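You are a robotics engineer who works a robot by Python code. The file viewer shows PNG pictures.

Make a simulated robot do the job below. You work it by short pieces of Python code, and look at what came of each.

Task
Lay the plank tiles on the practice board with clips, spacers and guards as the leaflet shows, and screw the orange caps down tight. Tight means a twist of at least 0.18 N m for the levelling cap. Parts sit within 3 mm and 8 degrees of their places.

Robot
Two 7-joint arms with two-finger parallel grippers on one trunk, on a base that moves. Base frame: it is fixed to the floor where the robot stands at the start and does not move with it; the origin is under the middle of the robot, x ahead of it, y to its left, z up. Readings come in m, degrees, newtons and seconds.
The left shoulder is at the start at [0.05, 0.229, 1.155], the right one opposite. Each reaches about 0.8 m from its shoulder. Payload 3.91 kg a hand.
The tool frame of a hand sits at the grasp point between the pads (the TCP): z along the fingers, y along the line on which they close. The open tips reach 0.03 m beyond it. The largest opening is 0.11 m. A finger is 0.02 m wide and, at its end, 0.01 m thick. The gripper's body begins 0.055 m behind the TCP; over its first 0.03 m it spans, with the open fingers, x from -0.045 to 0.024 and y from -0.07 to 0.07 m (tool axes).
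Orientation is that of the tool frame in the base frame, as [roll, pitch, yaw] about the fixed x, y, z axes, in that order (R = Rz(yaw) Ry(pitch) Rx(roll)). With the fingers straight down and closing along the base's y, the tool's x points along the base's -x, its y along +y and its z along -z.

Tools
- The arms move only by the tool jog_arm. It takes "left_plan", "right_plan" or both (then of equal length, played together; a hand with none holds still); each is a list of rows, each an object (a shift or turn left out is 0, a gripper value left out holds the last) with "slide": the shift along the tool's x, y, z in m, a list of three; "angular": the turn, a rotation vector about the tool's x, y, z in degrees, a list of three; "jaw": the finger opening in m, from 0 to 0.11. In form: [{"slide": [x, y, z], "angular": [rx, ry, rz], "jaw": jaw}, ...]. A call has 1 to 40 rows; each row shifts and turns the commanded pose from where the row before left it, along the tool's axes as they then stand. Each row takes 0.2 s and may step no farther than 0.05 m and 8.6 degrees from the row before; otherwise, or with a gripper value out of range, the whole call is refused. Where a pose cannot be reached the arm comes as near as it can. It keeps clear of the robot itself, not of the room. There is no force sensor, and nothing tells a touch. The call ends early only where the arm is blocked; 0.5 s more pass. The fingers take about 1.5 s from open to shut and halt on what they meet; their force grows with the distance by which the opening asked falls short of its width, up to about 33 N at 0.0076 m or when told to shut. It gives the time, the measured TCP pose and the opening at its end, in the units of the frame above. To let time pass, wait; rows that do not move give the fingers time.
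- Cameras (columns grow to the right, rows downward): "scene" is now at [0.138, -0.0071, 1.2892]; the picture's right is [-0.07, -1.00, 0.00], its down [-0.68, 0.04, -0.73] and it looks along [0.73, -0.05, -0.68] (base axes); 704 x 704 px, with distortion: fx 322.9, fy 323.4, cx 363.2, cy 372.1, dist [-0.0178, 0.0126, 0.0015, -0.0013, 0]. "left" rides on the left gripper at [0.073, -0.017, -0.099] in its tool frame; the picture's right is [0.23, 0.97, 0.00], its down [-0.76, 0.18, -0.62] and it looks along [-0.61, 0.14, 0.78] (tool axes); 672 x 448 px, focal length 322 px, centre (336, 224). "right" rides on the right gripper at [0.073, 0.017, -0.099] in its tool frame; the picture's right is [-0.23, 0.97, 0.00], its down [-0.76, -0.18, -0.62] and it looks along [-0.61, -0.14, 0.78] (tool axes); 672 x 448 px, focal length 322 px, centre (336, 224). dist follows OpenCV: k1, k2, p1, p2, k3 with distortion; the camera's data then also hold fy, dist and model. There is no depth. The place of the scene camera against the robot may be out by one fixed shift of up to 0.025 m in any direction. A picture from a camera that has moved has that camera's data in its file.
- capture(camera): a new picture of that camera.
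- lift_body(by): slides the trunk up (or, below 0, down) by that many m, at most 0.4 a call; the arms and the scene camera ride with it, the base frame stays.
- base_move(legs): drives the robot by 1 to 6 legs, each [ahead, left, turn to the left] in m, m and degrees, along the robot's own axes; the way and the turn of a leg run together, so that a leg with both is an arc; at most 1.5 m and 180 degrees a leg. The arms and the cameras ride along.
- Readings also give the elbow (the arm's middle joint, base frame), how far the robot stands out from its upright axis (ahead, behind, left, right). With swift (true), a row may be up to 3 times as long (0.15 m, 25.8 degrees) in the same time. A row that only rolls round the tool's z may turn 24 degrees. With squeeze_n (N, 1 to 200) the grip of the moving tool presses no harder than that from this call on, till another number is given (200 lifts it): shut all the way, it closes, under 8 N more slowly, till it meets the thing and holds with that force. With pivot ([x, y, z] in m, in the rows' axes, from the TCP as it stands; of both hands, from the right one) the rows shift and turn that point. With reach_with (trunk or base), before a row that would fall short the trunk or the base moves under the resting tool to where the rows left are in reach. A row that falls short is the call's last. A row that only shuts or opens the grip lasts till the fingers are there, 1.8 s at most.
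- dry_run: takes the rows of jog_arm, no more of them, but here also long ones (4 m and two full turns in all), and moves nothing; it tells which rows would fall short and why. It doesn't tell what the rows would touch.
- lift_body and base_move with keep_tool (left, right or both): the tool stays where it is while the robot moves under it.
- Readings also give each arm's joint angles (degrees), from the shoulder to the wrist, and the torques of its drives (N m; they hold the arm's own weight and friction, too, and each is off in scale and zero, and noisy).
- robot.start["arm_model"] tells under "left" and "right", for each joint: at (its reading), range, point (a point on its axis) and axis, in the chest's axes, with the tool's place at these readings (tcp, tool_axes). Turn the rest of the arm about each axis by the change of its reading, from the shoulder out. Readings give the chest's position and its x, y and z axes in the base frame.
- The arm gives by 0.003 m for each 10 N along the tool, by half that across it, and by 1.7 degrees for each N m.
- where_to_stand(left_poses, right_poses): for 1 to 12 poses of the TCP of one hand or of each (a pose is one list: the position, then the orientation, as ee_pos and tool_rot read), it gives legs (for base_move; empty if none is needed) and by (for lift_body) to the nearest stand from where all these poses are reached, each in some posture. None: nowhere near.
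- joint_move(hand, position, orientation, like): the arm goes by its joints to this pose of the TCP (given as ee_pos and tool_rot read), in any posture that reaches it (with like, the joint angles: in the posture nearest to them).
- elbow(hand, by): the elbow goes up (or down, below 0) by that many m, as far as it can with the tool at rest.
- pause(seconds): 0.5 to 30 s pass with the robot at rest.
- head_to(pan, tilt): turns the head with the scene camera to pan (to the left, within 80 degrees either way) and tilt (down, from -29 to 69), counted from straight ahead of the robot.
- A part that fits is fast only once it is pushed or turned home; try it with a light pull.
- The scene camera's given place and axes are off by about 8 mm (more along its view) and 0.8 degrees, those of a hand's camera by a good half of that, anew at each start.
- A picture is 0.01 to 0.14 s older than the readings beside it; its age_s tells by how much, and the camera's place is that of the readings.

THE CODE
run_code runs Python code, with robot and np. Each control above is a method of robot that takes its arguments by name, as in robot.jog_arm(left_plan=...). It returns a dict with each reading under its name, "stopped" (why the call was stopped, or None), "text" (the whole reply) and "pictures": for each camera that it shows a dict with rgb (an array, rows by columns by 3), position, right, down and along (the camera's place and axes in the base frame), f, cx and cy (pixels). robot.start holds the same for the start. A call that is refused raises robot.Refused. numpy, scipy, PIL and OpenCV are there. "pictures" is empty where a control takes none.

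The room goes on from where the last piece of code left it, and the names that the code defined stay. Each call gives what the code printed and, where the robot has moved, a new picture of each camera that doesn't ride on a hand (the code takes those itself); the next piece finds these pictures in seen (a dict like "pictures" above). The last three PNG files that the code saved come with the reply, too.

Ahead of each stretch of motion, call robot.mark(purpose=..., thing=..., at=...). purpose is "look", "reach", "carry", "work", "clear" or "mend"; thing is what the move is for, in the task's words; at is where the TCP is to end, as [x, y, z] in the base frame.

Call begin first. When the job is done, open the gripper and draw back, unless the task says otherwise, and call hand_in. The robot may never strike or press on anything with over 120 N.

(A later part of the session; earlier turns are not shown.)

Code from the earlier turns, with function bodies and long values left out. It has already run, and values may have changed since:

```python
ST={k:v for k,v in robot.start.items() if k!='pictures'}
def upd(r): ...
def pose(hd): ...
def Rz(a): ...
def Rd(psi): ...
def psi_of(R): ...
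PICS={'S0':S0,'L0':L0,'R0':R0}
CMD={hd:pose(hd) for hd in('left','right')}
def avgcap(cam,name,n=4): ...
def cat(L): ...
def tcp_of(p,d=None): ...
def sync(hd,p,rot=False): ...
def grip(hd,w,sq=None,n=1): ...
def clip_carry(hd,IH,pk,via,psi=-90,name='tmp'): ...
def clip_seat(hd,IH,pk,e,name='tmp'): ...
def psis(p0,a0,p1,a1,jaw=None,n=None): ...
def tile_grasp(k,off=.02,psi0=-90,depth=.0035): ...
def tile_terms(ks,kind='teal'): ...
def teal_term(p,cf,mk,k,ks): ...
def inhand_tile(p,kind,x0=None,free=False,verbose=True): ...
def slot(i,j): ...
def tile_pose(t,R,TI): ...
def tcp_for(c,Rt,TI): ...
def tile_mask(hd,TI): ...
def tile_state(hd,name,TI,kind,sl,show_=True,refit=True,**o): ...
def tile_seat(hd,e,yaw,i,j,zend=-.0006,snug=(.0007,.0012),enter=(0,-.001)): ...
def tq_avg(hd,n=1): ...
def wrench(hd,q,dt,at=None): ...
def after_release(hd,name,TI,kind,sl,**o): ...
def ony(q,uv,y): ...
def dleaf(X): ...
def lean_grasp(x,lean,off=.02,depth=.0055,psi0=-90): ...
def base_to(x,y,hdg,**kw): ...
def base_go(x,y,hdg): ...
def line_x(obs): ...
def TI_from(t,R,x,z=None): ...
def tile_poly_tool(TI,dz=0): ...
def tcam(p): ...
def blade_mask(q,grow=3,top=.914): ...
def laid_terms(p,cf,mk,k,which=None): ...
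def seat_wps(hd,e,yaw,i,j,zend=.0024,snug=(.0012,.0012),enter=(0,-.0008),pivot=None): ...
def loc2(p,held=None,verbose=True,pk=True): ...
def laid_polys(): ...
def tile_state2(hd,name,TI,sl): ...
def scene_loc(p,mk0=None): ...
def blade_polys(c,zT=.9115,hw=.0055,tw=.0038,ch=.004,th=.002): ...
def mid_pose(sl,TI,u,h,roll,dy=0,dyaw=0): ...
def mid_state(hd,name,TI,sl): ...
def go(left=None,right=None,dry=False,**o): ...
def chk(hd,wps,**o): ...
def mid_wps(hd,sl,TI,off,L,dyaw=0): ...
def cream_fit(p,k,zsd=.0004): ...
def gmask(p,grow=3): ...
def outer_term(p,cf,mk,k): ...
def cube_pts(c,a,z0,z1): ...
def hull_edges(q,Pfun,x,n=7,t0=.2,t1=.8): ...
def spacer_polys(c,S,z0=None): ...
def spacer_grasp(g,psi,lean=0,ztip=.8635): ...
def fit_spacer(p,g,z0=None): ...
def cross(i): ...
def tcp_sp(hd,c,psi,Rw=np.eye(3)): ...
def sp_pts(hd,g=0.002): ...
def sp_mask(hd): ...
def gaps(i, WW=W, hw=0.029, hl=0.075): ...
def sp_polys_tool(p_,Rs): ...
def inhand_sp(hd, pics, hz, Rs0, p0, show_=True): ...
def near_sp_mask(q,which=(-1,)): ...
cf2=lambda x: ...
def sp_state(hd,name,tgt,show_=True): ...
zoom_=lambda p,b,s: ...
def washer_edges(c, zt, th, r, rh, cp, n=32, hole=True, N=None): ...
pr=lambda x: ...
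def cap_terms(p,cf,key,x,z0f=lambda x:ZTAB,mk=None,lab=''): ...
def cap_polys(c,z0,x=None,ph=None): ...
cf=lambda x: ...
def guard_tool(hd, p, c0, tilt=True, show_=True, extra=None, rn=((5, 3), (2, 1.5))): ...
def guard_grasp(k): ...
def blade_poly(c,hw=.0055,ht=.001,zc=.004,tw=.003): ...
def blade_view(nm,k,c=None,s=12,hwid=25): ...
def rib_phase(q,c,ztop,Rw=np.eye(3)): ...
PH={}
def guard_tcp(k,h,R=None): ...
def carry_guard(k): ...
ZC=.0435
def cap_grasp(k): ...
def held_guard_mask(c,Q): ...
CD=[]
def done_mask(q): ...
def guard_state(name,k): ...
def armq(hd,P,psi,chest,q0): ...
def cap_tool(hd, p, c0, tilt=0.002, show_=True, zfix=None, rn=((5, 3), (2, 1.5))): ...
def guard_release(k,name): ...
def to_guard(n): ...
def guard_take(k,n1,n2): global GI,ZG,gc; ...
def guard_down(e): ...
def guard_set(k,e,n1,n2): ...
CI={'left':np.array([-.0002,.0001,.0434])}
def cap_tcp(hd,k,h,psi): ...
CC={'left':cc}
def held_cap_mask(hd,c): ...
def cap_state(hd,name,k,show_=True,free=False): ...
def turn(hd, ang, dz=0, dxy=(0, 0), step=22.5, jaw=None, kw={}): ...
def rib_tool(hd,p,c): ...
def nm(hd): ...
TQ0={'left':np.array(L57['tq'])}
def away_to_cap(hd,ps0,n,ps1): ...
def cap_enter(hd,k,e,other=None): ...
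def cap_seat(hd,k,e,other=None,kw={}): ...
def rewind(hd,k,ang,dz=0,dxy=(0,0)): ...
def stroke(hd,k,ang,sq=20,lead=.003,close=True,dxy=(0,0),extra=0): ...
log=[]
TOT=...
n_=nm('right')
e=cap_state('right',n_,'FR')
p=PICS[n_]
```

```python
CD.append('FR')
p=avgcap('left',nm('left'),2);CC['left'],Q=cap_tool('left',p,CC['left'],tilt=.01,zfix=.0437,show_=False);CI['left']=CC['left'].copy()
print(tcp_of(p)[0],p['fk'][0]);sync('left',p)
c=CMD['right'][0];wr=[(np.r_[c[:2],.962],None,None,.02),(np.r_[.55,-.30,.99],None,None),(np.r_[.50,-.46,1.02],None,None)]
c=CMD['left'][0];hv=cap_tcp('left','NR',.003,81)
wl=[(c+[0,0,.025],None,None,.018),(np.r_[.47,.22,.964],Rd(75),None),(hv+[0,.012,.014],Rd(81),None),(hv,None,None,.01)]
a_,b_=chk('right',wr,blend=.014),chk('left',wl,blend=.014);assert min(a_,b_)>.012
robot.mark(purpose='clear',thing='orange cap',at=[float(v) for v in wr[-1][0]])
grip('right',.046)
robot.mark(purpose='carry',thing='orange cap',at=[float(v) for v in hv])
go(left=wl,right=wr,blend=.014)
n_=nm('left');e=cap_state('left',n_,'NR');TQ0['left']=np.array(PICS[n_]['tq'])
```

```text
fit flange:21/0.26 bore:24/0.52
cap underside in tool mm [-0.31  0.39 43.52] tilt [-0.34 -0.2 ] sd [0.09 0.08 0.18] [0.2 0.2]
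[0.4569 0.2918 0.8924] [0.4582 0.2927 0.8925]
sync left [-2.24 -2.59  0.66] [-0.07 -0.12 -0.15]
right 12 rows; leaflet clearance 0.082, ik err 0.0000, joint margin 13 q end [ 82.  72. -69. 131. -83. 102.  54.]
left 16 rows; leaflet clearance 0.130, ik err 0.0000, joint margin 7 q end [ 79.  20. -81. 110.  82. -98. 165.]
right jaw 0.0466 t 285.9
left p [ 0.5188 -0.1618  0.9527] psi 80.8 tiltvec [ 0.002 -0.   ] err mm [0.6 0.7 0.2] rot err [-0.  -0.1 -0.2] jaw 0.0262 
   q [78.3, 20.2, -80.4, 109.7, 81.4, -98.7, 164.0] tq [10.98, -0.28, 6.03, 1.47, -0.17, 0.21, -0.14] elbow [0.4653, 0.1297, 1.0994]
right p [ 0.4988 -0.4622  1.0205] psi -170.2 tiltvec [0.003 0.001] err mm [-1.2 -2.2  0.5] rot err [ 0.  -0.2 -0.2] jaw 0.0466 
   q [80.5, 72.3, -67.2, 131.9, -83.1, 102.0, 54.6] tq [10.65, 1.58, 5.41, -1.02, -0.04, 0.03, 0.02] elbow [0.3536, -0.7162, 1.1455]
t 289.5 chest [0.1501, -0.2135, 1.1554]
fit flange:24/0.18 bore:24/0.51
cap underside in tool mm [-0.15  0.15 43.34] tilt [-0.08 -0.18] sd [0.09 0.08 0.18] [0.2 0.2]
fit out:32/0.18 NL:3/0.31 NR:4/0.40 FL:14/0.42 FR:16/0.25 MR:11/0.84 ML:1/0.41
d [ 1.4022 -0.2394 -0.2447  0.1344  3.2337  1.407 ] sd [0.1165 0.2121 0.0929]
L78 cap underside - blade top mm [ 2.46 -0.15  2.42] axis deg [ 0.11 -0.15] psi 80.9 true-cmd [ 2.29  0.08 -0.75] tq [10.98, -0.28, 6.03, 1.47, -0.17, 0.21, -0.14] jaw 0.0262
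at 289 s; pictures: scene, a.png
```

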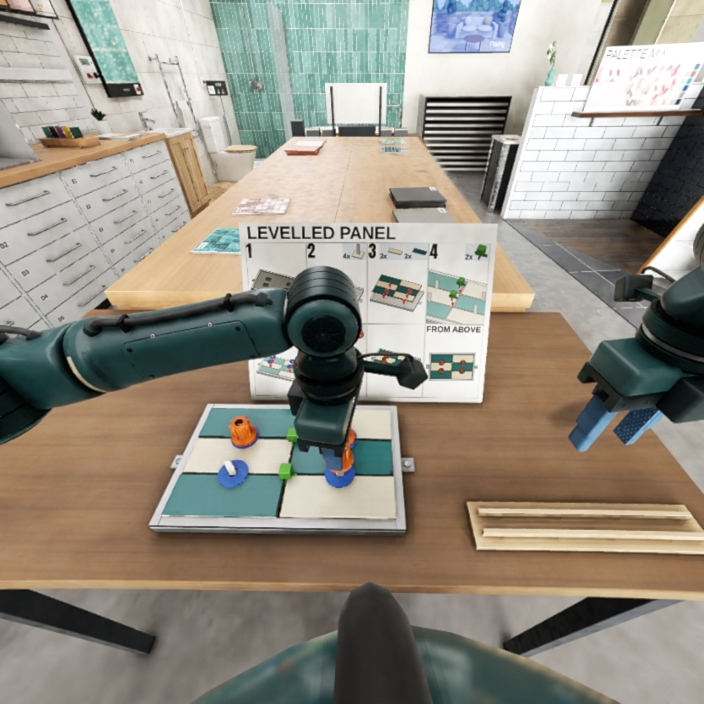

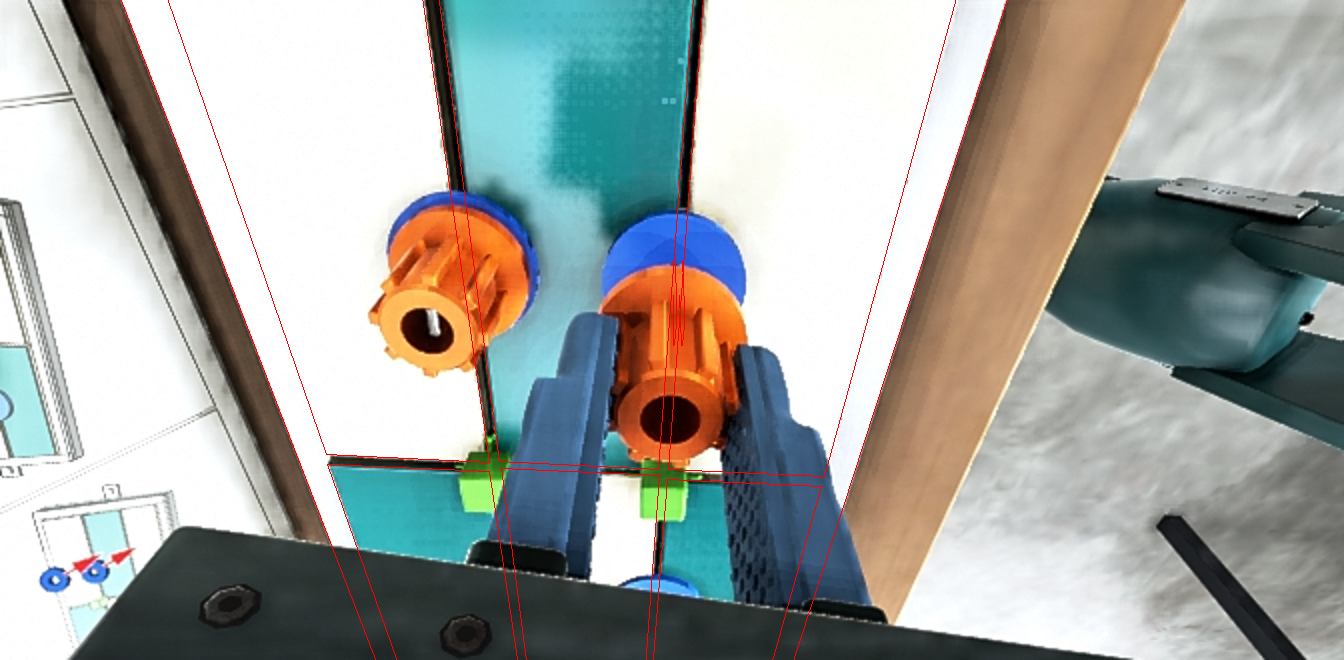

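```python
e=cap_enter('left','NR',e)
e=cap_seat('left','NR',e)
```

```text
fit flange:24/0.22 bore:24/0.55
cap underside in tool mm [-0.15  0.13 43.34] tilt [-0.06 -0.19] sd [0.09 0.08 0.18] [0.2 0.2]
fit out:32/0.18 NL:3/0.44 NR:4/0.17 FL:13/0.20 FR:16/0.21 MR:11/0.72 ML:1/0.72
d [ 0.3024 -0.8052  0.511  -0.5512  3.6113  1.7057] sd [0.1072 0.2079 0.0908]
L79 cap underside - blade top mm [-0.21 -0.56 -3.83] axis deg [ 0.16 -0.1 ] psi 80.8 true-cmd [ 2.11 -0.44 -0.58] tq [11.01, 0.04, 6.09, 1.49, -0.21, 0.23, -0.15] jaw 0.0262
[ 0.16 -1.04  0.04  0.24  0.08  0.01]
fit flange:24/0.20 bore:24/0.55
cap underside in tool mm [-0.05  0.17 43.33] tilt [-0.14 -0.04] sd [0.09 0.08 0.18] [0.2 0.2]
fit out:30/0.11 NL:2/0.99 NR:5/0.17 FL:11/0.40 FR:16/0.20 MR:11/0.84
d [ 1.6961 -1.1788  0.1501 -0.6046  2.2706  1.8109] sd [0.0899 0.2012 0.0801]
L80 cap underside - blade top mm [  0.05   0.2  -17.73] axis deg [0.11 0.04] psi 80.8 true-cmd [2.17 0.03 1.87] tq [8.99, 0.17, 4.46, 1.35, -0.13, 0.34, -0.15] jaw 0.0262
[ 0.8  -1.03  5.71  0.36  0.16  0.01]
at 292 s; pictures: scene, a.png
```

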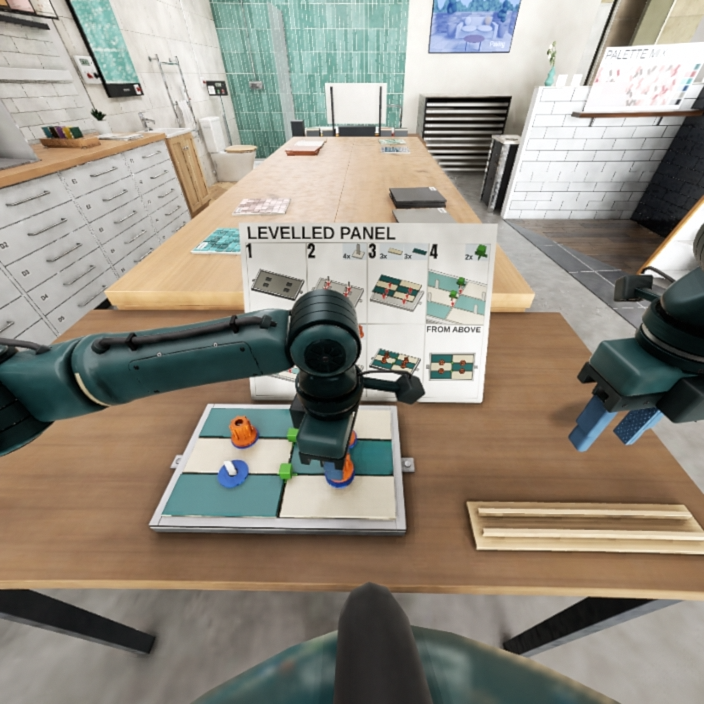

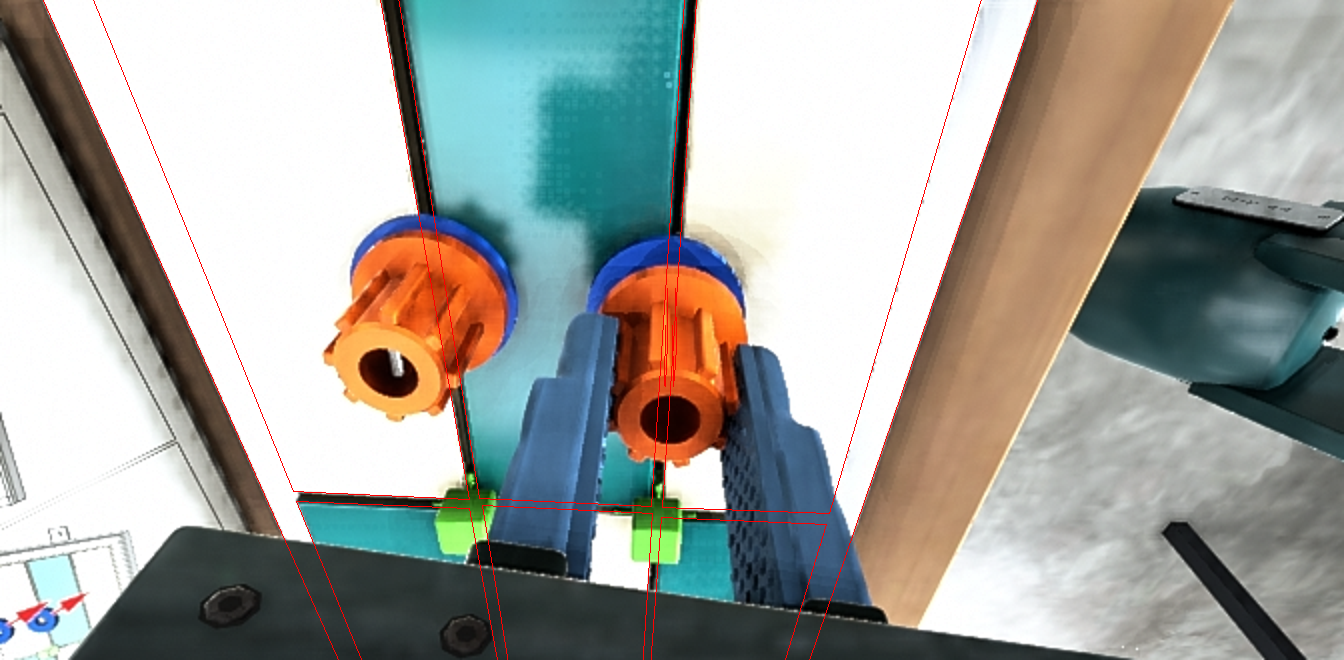

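```python
def four_strokes(hd,k,first=331):
    z0={'left':-.12,'right':0}[hd]
    robot.mark(purpose='work',thing='orange cap',at=[float(v) for v in CMD[hd][0]-[0,0,.012]])
    e=stroke(hd,k,first,close=False,extra=-.001);assert e[2]<-.0198
    e,c=rewind(hd,k,330,dz=-.0013)
    for i in range(3):
        e=stroke(hd,k,330)
        assert abs(ST[hd+'_joint torques'][6]-z0)<.17 and np.hypot(*e[:2])<.0016
        if i<2: e,c=rewind(hd,k,330)
    return first+990
import io,contextlib
def quietly(f,*a,**k):
    b=io.StringIO()
    try:
        with contextlib.redirect_stdout(b): return f(*a,**k)
    finally: print('\n'.join(l for l in b.getvalue().splitlines() if not l.startswith(('fit ','d ['))))
TOT=quietly(four_strokes,'left','NR')
```

```text
left turn 331 psi 110.0 lag -0.0 err [0.8 0.3 0.5] q7 -165.5 tq7 -0.15 jaw 0.0262 t 294.9
cap underside in tool mm [-0.07  0.14 43.33] tilt [-0.09 -0.08] sd [0.09 0.08 0.18] [0.2 0.2]
L81 cap underside - blade top mm [  0.35  -0.13 -20.76] axis deg [-0.04 -0.26] psi 110.2 true-cmd [ 2.37 -0.49  0.61] tq [10.76, 0.28, 5.22, 1.44, -0.17, 0.27, -0.15] jaw 0.0262
   wrench [ 0.28 -1.81  2.1   0.45  0.07  0.01]
left jaw 0.037 t 295.5
left turn -330 psi 80.1 lag 0.1 err [ 1.   0.5 -0.1] q7 163.1 tq7 -0.06 jaw 0.037 t 298.8
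cap underside in tool mm [ 0.24 -0.62 42.91] tilt [ 0.16 -0.28] sd [0.15 0.08 0.39] [0.2 0.3]
L82 cap underside - blade top mm [  0.34  -0.36 -19.74] axis deg [ 0.07 -0.29] psi 80.2 true-cmd [ 1.94 -0.23 -0.09] tq [11.34, -0.25, 6.26, 1.78, -0.08, 0.07, -0.06] jaw 0.037
cap underside in tool mm [ 0.19 -0.59 43.07] tilt [ 0.13 -0.15] sd [0.14 0.08 0.33] [0.1 0.2]
left jaw 0.0276 t 299.5
left turn 330 psi 110.0 lag 0.0 err [ 2.   1.6 -0.5] q7 -165.4 tq7 -0.1 jaw 0.0278 t 302.8
cap underside in tool mm [-0.05 -0.04 42.98] tilt [ 0.2  -0.68] sd [0.09 0.08 0.18] [0.2 0.2]
L83 cap underside - blade top mm [  0.43  -0.27 -22.8 ] axis deg [ 0.05 -0.73] psi 110.2 true-cmd [ 2.39 -0.52 -0.34] tq [10.56, 0.15, 5.74, 1.04, -0.03, 0.06, -0.1] jaw 0.0278
   wrench [-1.19 -0.47  0.57 -0.03 -0.41 -0.04]
left jaw 0.0369 t 303.3
left turn -330 psi 80.3 lag 0.3 err [ 1.9  2.1 -1. ] q7 163.1 tq7 -0.13 jaw 0.0369 t 306.6
cap underside in tool mm [ 0.42 -0.58 42.66] tilt [ 0.21 -0.18] sd [0.15 0.09 0.39] [0.2 0.3]
L84 cap underside - blade top mm [  0.35  -0.3  -22.6 ] axis deg [-0.14 -0.34] psi 80.4 true-cmd [ 1.9  -0.11 -0.45] tq [11.04, 0.03, 6.24, 1.69, -0.22, 0.24, -0.13] jaw 0.0369
cap underside in tool mm [ 0.41 -0.52 42.75] tilt [ 0.12 -0.09] sd [0.14 0.08 0.34] [0.1 0.2]
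left jaw 0.0278 t 307.4
left turn 330 psi 110.2 lag 0.2 err [ 0.4  0.9 -1.3] q7 -165.3 tq7 -0.21 jaw 0.0278 t 310.6
cap underside in tool mm [ 0.29  0.01 42.62] tilt [ 0.18 -0.3 ] sd [0.09 0.08 0.18] [0.2 0.2]
L85 cap underside - blade top mm [  0.32  -0.24 -25.52] axis deg [-0.03 -0.36] psi 110.4 true-cmd [ 2.24 -0.16 -0.67] tq [11.94, 0.85, 6.42, 1.41, -0.04, -0.06, -0.21] jaw 0.0278
   wrench [-0.01 -3.56 -2.79  0.52 -0.16  0.07]
left jaw 0.0371 t 311.2
left turn -330 psi 80.3 lag 0.3 err [1.5 1.4 0.2] q7 163.0 tq7 -0.17 jaw 0.0371 t 314.5
cap underside in tool mm [ 0.08 -0.25 43.7 ] tilt [ 0.16 -0.2 ] sd [0.15 0.08 0.38] [0.2 0.3]
L86 cap underside - blade top mm [  0.33  -0.2  -25.65] axis deg [ 0.   -0.22] psi 80.3 true-cmd [ 2.22 -0.29  0.29] tq [10.84, -0.52, 6.31, 1.65, -0.09, 0.21, -0.17] jaw 0.0371
cap underside in tool mm [ 0.05 -0.22 43.83] tilt [ 0.12 -0.11] sd [0.14 0.08 0.33] [0.1 0.2]
left jaw 0.0267 t 315.2
left turn 330 psi 109.9 lag -0.1 err [0.7 0.5 0.6] q7 -165.5 tq7 -0.19 jaw 0.0265 t 318.5
cap underside in tool mm [-0.22  0.08 43.72] tilt [ 0.04 -0.6 ] sd [0.09 0.09 0.18] [0.2 0.2]
L87 cap underside - blade top mm [  0.22  -0.04 -28.73] axis deg [-0.03 -0.57] psi 110.0 true-cmd [ 2.18 -0.39 -0.02] tq [11.13, 0.59, 5.92, 1.43, 0.04, -0.02, -0.19] jaw 0.0265
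   wrench [ 0.08 -2.73 -0.94  0.39 -0.22  0.05]
at 318 s; pictures: scene, a.png
```

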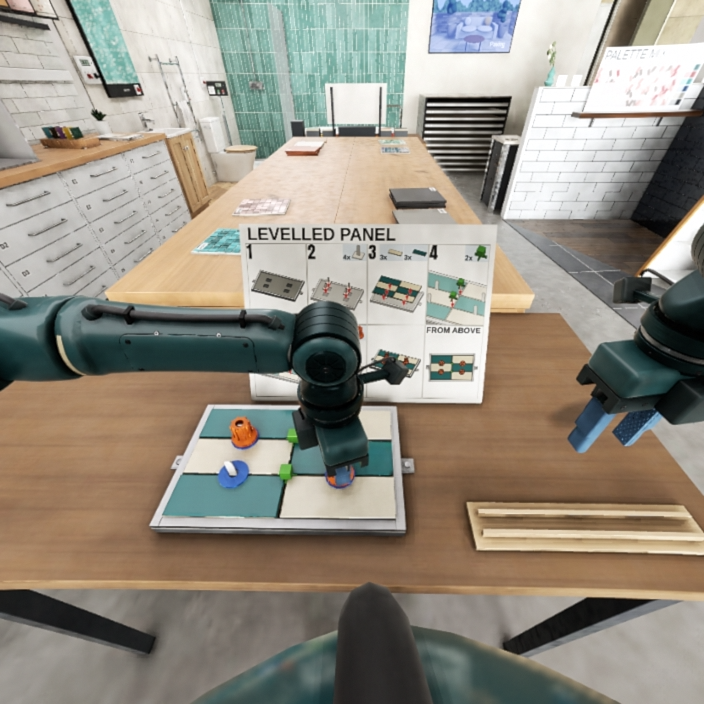

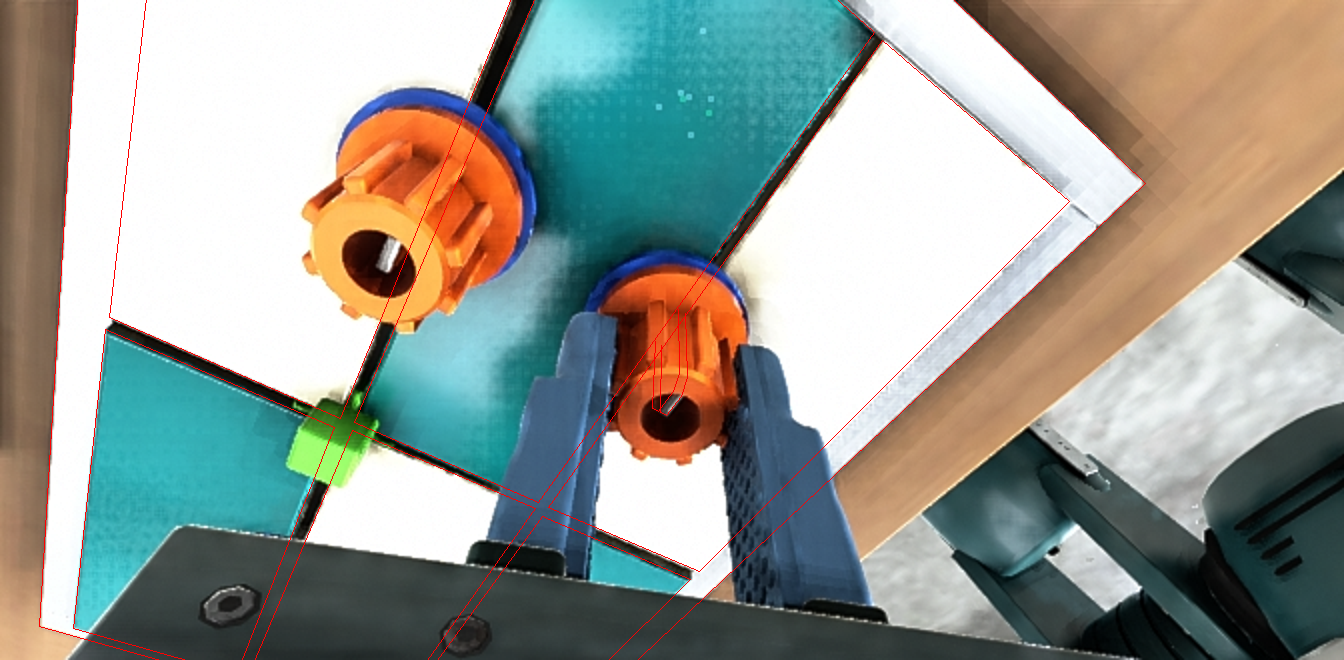

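```python
def last_stroke(hd,k,back,TOT):
    z0,sg={'left':(-.12,-1),'right':(0,1)}[hd];tq=lambda:sg*(ST[hd+'_joint torques'][6]-z0)
    e,c=rewind(hd,k,back)
    grip(hd,0.0,20);a=1440-TOT;turn(hd,a,dz=.001,step=24);TOT+=a;log=[(TOT,round(tq(),2))]
    for i in range(8):
        if tq()>.31 or ST[hd+'_gripper_width']>.0277: break
        a=10 if tq()<.16 else 4;turn(hd,a);TOT+=a;log.append((TOT,round(tq(),2),ST[hd+'_gripper_width']))
    print(log)
    n_=nm(hd);e=cap_state(hd,n_,k);p=PICS[n_];c,Q=cap_tool(hd,p,CC[hd],tilt=.01,zfix=CI[hd][2]);return p
p=quietly(last_stroke,'left','NR',225,TOT)
```

```text
left jaw 0.0369 t 319.0
left turn -225 psi -25.1 lag -0.1 err [1.1 0.3 0.4] q7 58.7 tq7 -0.07 jaw 0.0369 t 321.5
cap underside in tool mm [-0.79 -0.77 41.99] tilt [ 0.53 -0.62] sd [0.15 0.09 0.39] [0.1 0.3]
L88 cap underside - blade top mm [ -0.75   0.07 -27.47] axis deg [-0.43  0.61] psi -24.9 true-cmd [ 0.77  0.82 -0.5 ] tq [11.7, -0.19, 6.47, 1.9, -0.03, 0.04, -0.07] jaw 0.0369
cap underside in tool mm [-0.91 -0.67 42.42] tilt [ 0.41 -0.3 ] sd [0.14 0.08 0.33] [0.1 0.2]
left jaw 0.0266 t 322.2
left turn 119 psi -143.8 lag 0.2 err [ 1.7  0.6 -0. ] q7 -59.6 tq7 -0.22 jaw 0.0267 t 323.7
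left turn 10 psi -153.4 lag 0.6 err [ 1.7  0.6 -0. ] q7 -69.0 tq7 -0.39 jaw 0.0267 t 324.2
left turn 4 psi -157.2 lag 0.8 err [ 1.7  0.7 -0. ] q7 -73.0 tq7 -0.51 jaw 0.0267 t 324.7
[(1440, 0.1), (1450, 0.27, 0.0267), (1454, 0.39, 0.0267)]
cap underside in tool mm [-1.09 -0.05 42.38] tilt [ 0.18 -0.89] sd [0.09 0.09 0.18] [0.2 0.2]
L89 cap underside - blade top mm [  0.43   0.62 -28.49] axis deg [0.87 0.3 ] psi -157.2 true-cmd [ 3.42  0.9  -0.13] tq [11.06, 0.64, 5.55, 2.49, 0.44, -0.38, -0.51] jaw 0.0267
cap underside in tool mm [-1.09 -0.05 42.38] tilt [ 0.18 -0.89] sd [0.09 0.09 0.18] [0.2 0.2]
at 325 s; pictures: scene, a.png
```

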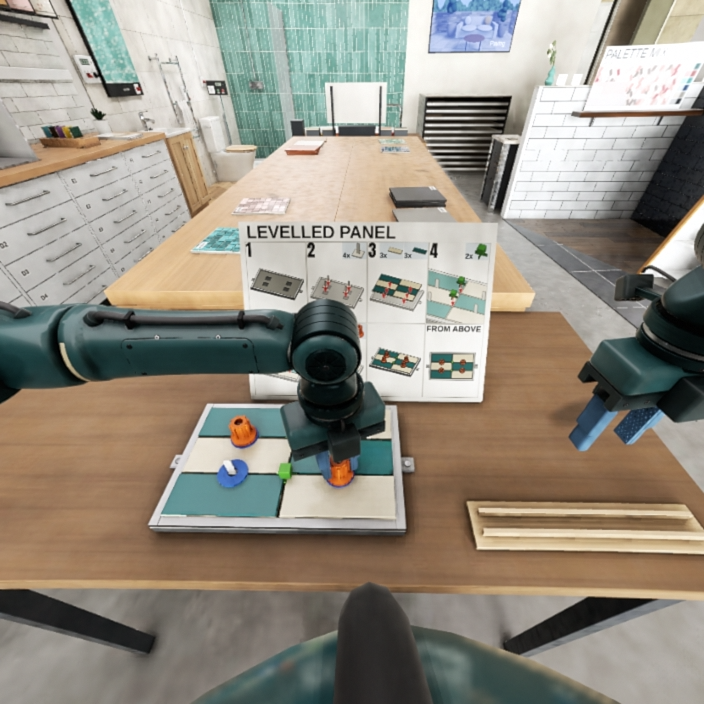

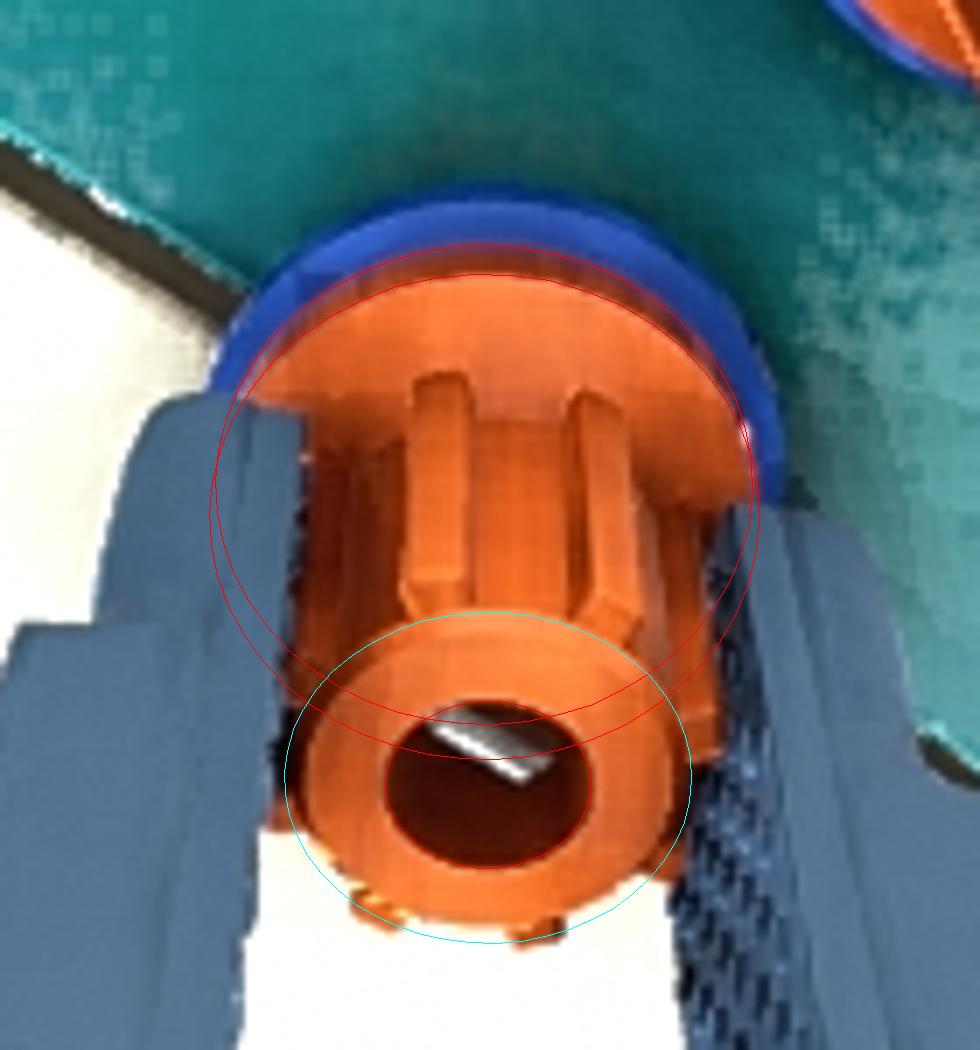

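```python
CD.append('NR')
robot.mark(purpose='clear',thing='orange cap',at=[float(v) for v in CMD['left'][0]+[0,0,.045]])
grip('left',.046)
n_=nm('left');e=quietly(cap_state,'left',n_,'NR',free=True);sync('left',PICS[n_])
wl=away_to_cap('left',psi_of(CMD['left'][1]),3,PH[3]+67.5);o=dict(blend=.014,w=14)
assert chk('left',wl,**o)>.012
robot.mark(purpose='reach',thing='orange cap',at=[float(v) for v in wl[-1][0]])
go(left=wl,kw={'swift':True},**o)
p=avgcap('left',nm('left'),2);CC['left'],Q=cap_tool('left',p,[0,0,ZC]);print(tcp_of(p)[0],p['fk'][0])
```

```text
left jaw 0.0455 t 325.2
cap underside in tool mm [-0.4   0.87 43.91] tilt [ 0.03 -0.09] sd [0.13 0.06 0.33] [0.1 0.2]
L90 cap underside - blade top mm [ -0.03   0.11 -30.11] axis deg [0.09 0.06] psi -157.8 true-cmd [ 1.98  0.93 -0.22] tq [11.41, 0.79, 6.24, 1.49, -0.2, 0.17, -0.17] jaw 0.0455
sync left [ 1.98  0.93 -0.22] [-0.06  0.    0.18]
left 22 rows; leaflet clearance 0.137, ik err 0.0000, joint margin 20 q end [ 82.  85. -95.  72.  93. -77.  35.]
left p [0.4759 0.4341 0.8906] psi 52.7 tiltvec [-0.005 -0.001] err mm [-1.9 -0.4 -1.1] rot err [-0.   0.3  0.1] jaw 0.0455 
   q [73.8, 84.6, -86.3, 72.4, 92.2, -77.9, 35.4] tq [5.97, 4.39, 5.99, 0.59, -0.12, 0.18, -0.11] elbow [0.2011, 0.3277, 1.1451]
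t 329.9 chest [0.15, -0.2134, 1.1585]
fit flange:35/0.18 bore:24/0.43
cap underside in tool mm [-2.43 -0.85 43.35] tilt [ 0.04 -0.07] sd [0.12 0.05 0.23] [0.1 0.1]
[0.476  0.4341 0.8908] [0.4765 0.4348 0.893 ]
at 330 s; pictures: scene, a.png
```

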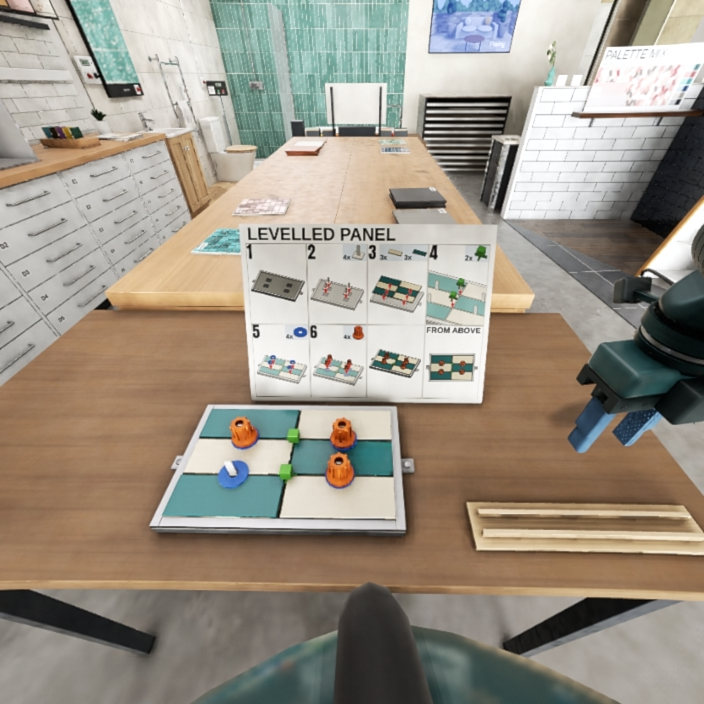

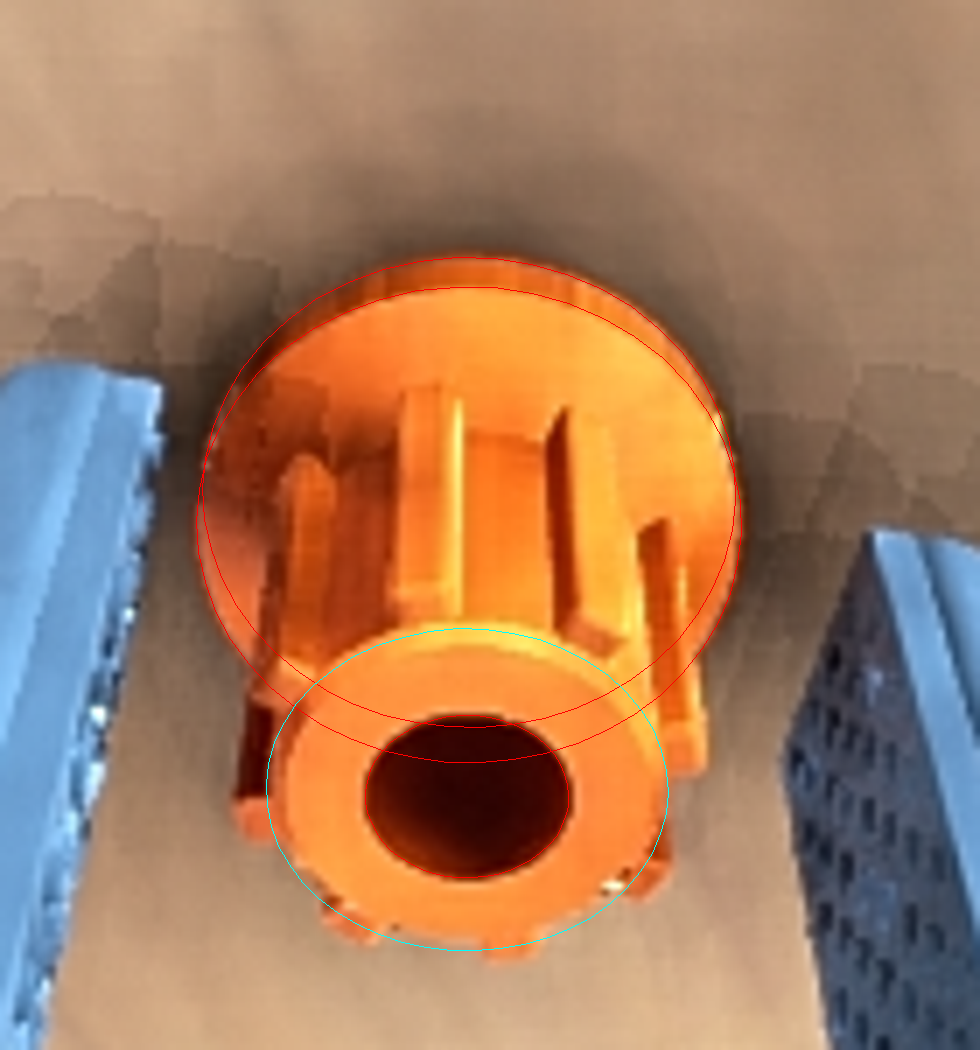

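```python
cl,Rl=CMD['left'];go(left=[(cl+Rl@np.r_[CC['left'][:2],0],None,.038)],quiet=True)
grip('left',0.0,20)
p=avgcap('left',nm('left'),2);CC['left'],Q=cap_tool('left',p,[0,0,ZC],tilt=.01,zfix=.0435,show_=False);CI['left']=CC['left'].copy()
assert np.hypot(*CC['left'][:2])<.0012 and .0255<ST['left_gripper_width']<.027
sync('left',p)
c=CMD['left'][0];hv=cap_tcp('left','NL',.003,99)
wl=[(c+[0,0,.025],None,None,.018),(np.r_[.485,.36,.962],Rd(60),None),(hv+[0,.012,.012],Rd(99),None),(hv,None,None,.01)]
assert chk('left',wl,blend=.014)>.012
robot.mark(purpose='carry',thing='orange cap',at=[float(v) for v in hv])
go(left=wl,blend=.014)
n_=nm('left');e=cap_state('left',n_,'NL');TQ0['left']=np.array(PICS[n_]['tq'])
```

```text
left jaw 0.0262 t 331.6
fit flange:22/0.29 bore:24/0.42
cap underside in tool mm [-0.83  0.24 43.34] tilt [-0.15 -0.32] sd [0.09 0.09 0.18] [0.2 0.2]
sync left [-2.49 -1.27 -0.2 ] [ 0.16  0.16 -0.05]
left 16 rows; leaflet clearance 0.129, ik err 0.0000, joint margin 7 q end [ 81.  49. -83. 120.  85. -93. 165.]
left p [ 0.5205 -0.0103  0.9528] psi 98.9 tiltvec [-0.002  0.003] err mm [2.  0.2 0.5] rot err [ 0.2  0.1 -0.1] jaw 0.0262 
   q [80.8, 48.4, -82.5, 119.6, 85.0, -93.7, 164.9] tq [9.58, 1.2, 5.85, 1.45, -0.21, 0.24, -0.15] elbow [0.3811, 0.2537, 1.1261]
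t 335.1 chest [0.1493, -0.2133, 1.1577]
fit flange:23/0.15 bore:24/0.44
cap underside in tool mm [-0.71  0.02 43.18] tilt [ 0.15 -0.36] sd [0.09 0.08 0.18] [0.2 0.2]
fit out:50/0.25 NL:31/0.19 NR:11/2.38 FL:29/0.53 ML:10/1.29
d [ 0.7477 -1.0491  0.0535  0.7828  0.325   2.9822] sd [0.1029 0.1037 0.0672]
L93 cap underside - blade top mm [ 2.8  -0.77  2.88] axis deg [ 0.06 -0.62] psi 99.1 true-cmd [ 2.67 -0.86 -0.29] tq [9.58, 1.2, 5.85, 1.45, -0.21, 0.24, -0.15] jaw 0.0262
at 335 s; pictures: scene, a.png
```

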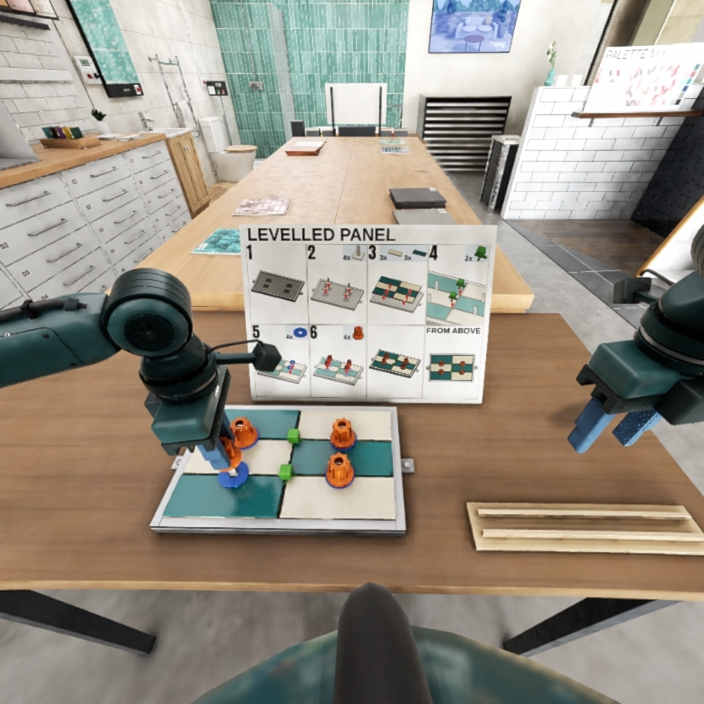

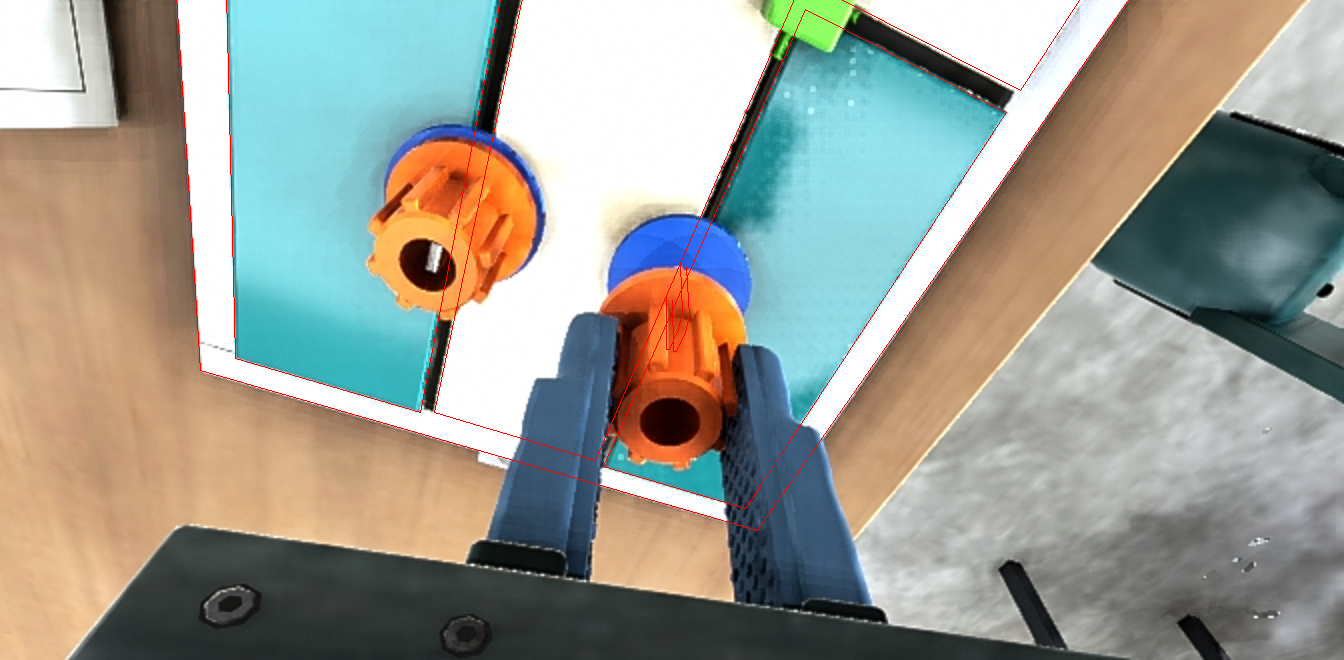

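```python
def turn(hd,ang,dz=0,dxy=(0,0),step=22.5,jaw=None,kw={}):
    # clockwise from above for ang>0 (psi falls); dz>0 goes down; about the point ABOUT of the tool
    n=int(np.ceil(abs(ang)/step-1e-9));p,R=CMD[hd];rows=[];mv=abs(dz)>0 or np.any(dxy) or np.any(ABOUT);c=np.r_[ABOUT,0]
    for i in range(n):
        d=np.r_[dxy,-dz]/n+R@(c-Rz(ang/n)@c);row={'angular':[0,0,ang/n]}
        if mv: row['slide']=(R.T@d).tolist()
        rows.append(row);p=p+d;R=R@Rz(ang/n)
    k=dict(kw)
    if mv and abs(ang)/n>8.5: k['swift']=True
    r=upd(robot.jog_arm(**{hd+'_plan':rows},**k));CMD[hd]=(p,R)
    if r['stopped']: print('STOPPED',r['stopped'],r['text']);raise RuntimeError('stopped')
    t,Rm=pose(hd);print(hd,'turn',ang,'psi %.1f'%psi_of(Rm),'lag %.1f'%((psi_of(Rm)-psi_of(R)+180)%360-180),'err',((t-p)*1e3).round(1),'q7',ST[hd+'_joint angles'][6],'tq7',ST[hd+'_joint torques'][6],'jaw',ST[hd+'_gripper_width'],'t',ST['time_s'])
    return r
ABOUT=np.zeros(2)
e=quietly(cap_enter,'left','NL',e)
e=quietly(cap_seat,'left','NL',e)
```

```text
cap underside in tool mm [-0.68 -0.02 43.17] tilt [ 0.2  -0.32] sd [0.09 0.08 0.18] [0.2 0.2]
L94 cap underside - blade top mm [-0.49  0.51 -4.24] axis deg [-0.06 -0.5 ] psi 99.0 true-cmd [ 2.1  -0.26 -0.53] tq [9.55, 1.55, 5.91, 1.53, -0.2, 0.21, -0.09] jaw 0.0262
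[ 0.97 -0.92 -0.21  0.18  0.19 -0.06]
cap underside in tool mm [-0.61  0.03 43.15] tilt [ 0.12 -0.23] sd [0.09 0.08 0.18] [0.2 0.2]
L95 cap underside - blade top mm [  0.15   0.69 -17.54] axis deg [-0.04 -0.42] psi 99.0 true-cmd [2.4  0.33 2.11] tq [7.74, 0.68, 4.81, 0.87, -0.25, 0.28, -0.17] jaw 0.0262
[-2.41  1.63  4.59 -0.34 -0.48  0.02]
at 338 s; pictures: scene, a.png
```

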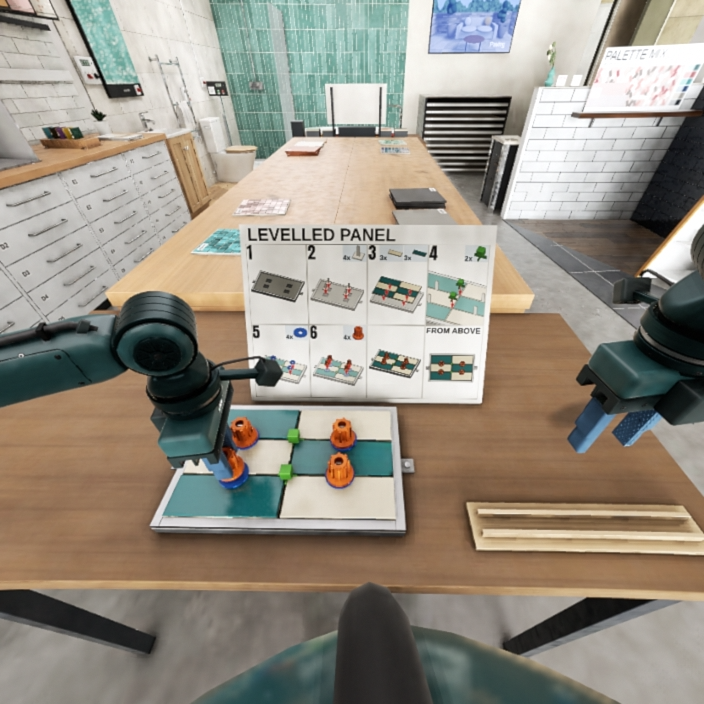

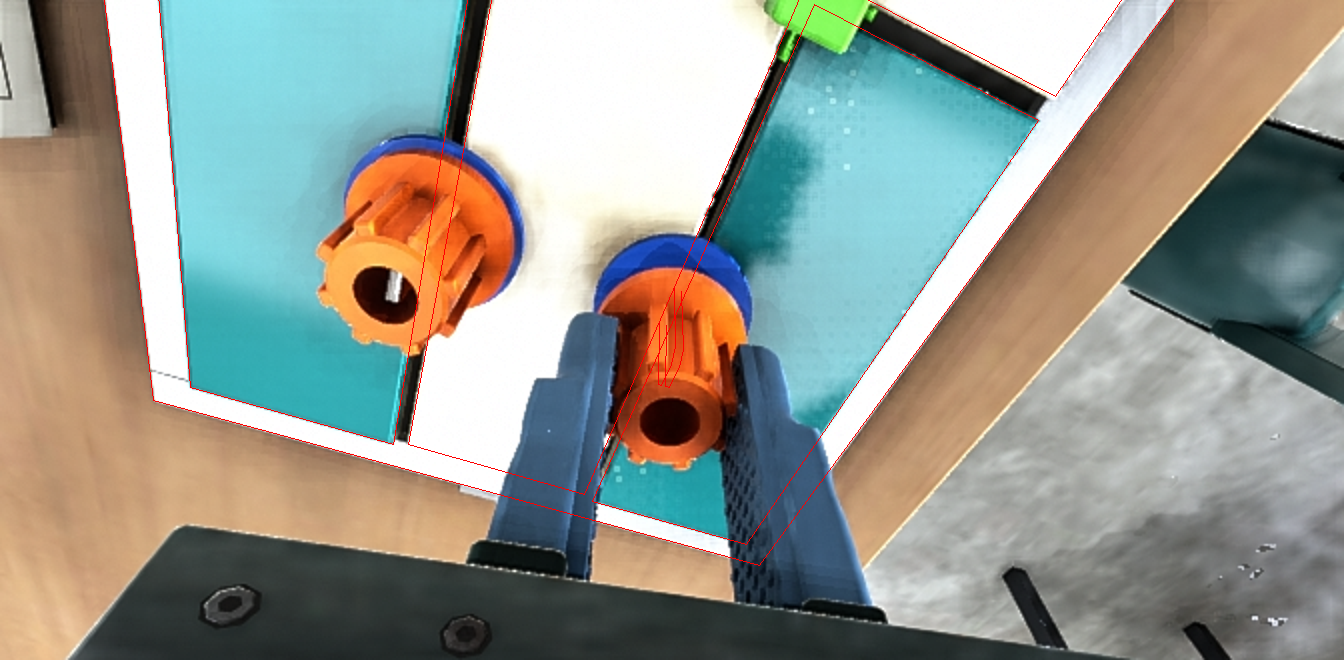

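```python
def four_last(hd,k):
    global ABOUT
    robot.mark(purpose='work',thing='orange cap',at=[float(v) for v in CMD[hd][0]-[0,0,.012]])
    ABOUT=np.array([-.0004,0]);e=stroke(hd,k,331,close=False,extra=-.001);ABOUT=np.zeros(2);assert e[2]<-.0198
    e,c=rewind(hd,k,330,dz=-.0013,dxy=tuple((CMD[hd][1]@[-.0004,0,0])[:2]))
    for i in range(3):
        e=stroke(hd,k,330)
        assert abs(ST[hd+'_joint torques'][6]+.12)<.17 and np.hypot(*e[:2])<.0018
        if i<2: e,c=rewind(hd,k,330)
    return 1321
TOT=quietly(four_last,'left','NL')
```

```text
left turn 331 psi 128.0 lag -0.0 err [1.7 0.1 1.1] q7 -165.6 tq7 -0.18 jaw 0.0262 t 340.8
cap underside in tool mm [-0.66 -0.02 43.16] tilt [ 0.2  -0.29] sd [0.09 0.08 0.18] [0.2 0.2]
L96 cap underside - blade top mm [  0.37   0.46 -20.17] axis deg [-0.08 -0.4 ] psi 128.1 true-cmd [2.6  0.19 1.26] tq [8.57, 0.55, 5.44, 0.94, -0.17, 0.25, -0.18] jaw 0.0262
   wrench [-2.83  2.02  2.24 -0.42 -0.66  0.03]
left jaw 0.037 t 341.8
left turn -330 psi 98.3 lag 0.3 err [1.4 0.3 0.5] q7 164.1 tq7 -0.15 jaw 0.037 t 345.0
cap underside in tool mm [-0.38  0.45 42.96] tilt [-0.23 -0.24] sd [0.14 0.08 0.39] [0.2 0.3]
L97 cap underside - blade top mm [  0.32  -0.02 -19.43] axis deg [ 0.19 -0.56] psi 98.4 true-cmd [ 2.92 -0.62  0.5 ] tq [9.76, 1.5, 6.05, 1.83, -0.21, 0.14, -0.15] jaw 0.037
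cap underside in tool mm [-0.43  0.45 43.14] tilt [-0.16 -0.11] sd [0.13 0.07 0.33] [0.1 0.2]
left jaw 0.0278 t 346.0
left turn 330 psi 128.3 lag 0.3 err [1.8 0.  0.1] q7 -165.1 tq7 -0.15 jaw 0.0278 t 349.2
cap underside in tool mm [-0.45  0.13 43.06] tilt [-0.29 -0.39] sd [0.09 0.08 0.18] [0.2 0.2]
L98 cap underside - blade top mm [  0.48   0.27 -22.2 ] axis deg [ 0.23 -0.35] psi 128.4 true-cmd [ 2.83 -0.19  0.57] tq [9.77, 1.1, 5.97, 1.49, 0.0, 0.25, -0.15] jaw 0.0278
   wrench [-0.13  0.26 -0.87  0.04 -0.22 -0.  ]
left jaw 0.0368 t 349.8
left turn -330 psi 98.3 lag 0.3 err [2.8 2.1 0.5] q7 163.9 tq7 -0.13 jaw 0.0368 t 353.0
cap underside in tool mm [ 0.2   0.47 42.91] tilt [-0.14 -0.3 ] sd [0.14 0.08 0.39] [0.2 0.3]
L99 cap underside - blade top mm [  0.36   0.04 -22.15] axis deg [ 0.23 -0.61] psi 98.4 true-cmd [2.98 0.03 0.47] tq [9.41, 0.7, 6.01, 1.59, -0.2, 0.14, -0.13] jaw 0.0368
cap underside in tool mm [ 0.15  0.48 43.11] tilt [-0.09 -0.15] sd [0.13 0.07 0.33] [0.1 0.2]
left jaw 0.0282 t 353.8
left turn 330 psi 128.1 lag 0.1 err [1.9 1.9 0.5] q7 -165.3 tq7 -0.19 jaw 0.0279 t 357.0
cap underside in tool mm [ 0.02  0.22 43.03] tilt [-0.49 -0.36] sd [0.09 0.08 0.18] [0.2 0.2]
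L100 cap underside - blade top mm [  0.52   0.41 -25.05] axis deg [ 0.4  -0.16] psi 128.3 true-cmd [2.67 0.41 0.44] tq [10.49, 0.27, 6.13, 0.91, -0.03, 0.05, -0.19] jaw 0.0279
   wrench [-3.69  2.72 -1.87 -0.7  -1.06  0.03]
left jaw 0.0372 t 357.6
left turn -330 psi 98.4 lag 0.4 err [ 1.7  0.2 -0. ] q7 164.0 tq7 -0.11 jaw 0.0372 t 360.9
cap underside in tool mm [-0.16  0.13 42.51] tilt [ 0.02 -0.29] sd [0.14 0.08 0.38] [0.1 0.3]
L101 cap underside - blade top mm [  0.34   0.37 -25.18] axis deg [ 0.11 -0.52] psi 98.5 true-cmd [ 2.7   0.04 -0.2 ] tq [10.23, 1.21, 6.13, 1.84, -0.23, 0.05, -0.11] jaw 0.0372
cap underside in tool mm [-0.21  0.16 42.7 ] tilt [ 0.02 -0.15] sd [0.13 0.07 0.32] [0.1 0.2]
left jaw 0.0264 t 361.8
left turn 330 psi 128.0 lag -0.0 err [0.9 0.6 0.4] q7 -165.4 tq7 -0.13 jaw 0.0264 t 365.0
cap underside in tool mm [-0.46 -0.01 42.59] tilt [ 0.08 -0.54] sd [0.09 0.08 0.18] [0.2 0.2]
L102 cap underside - blade top mm [  0.37   0.51 -27.79] axis deg [ 0.28 -0.7 ] psi 128.2 true-cmd [ 2.8  -0.05  0.01] tq [10.16, 1.08, 6.14, 1.53, -0.19, 0.21, -0.13] jaw 0.0264
   wrench [ 0.03  0.36 -1.35 -0.1  -0.02 -0.02]
at 365 s; pictures: scene, a.png
```

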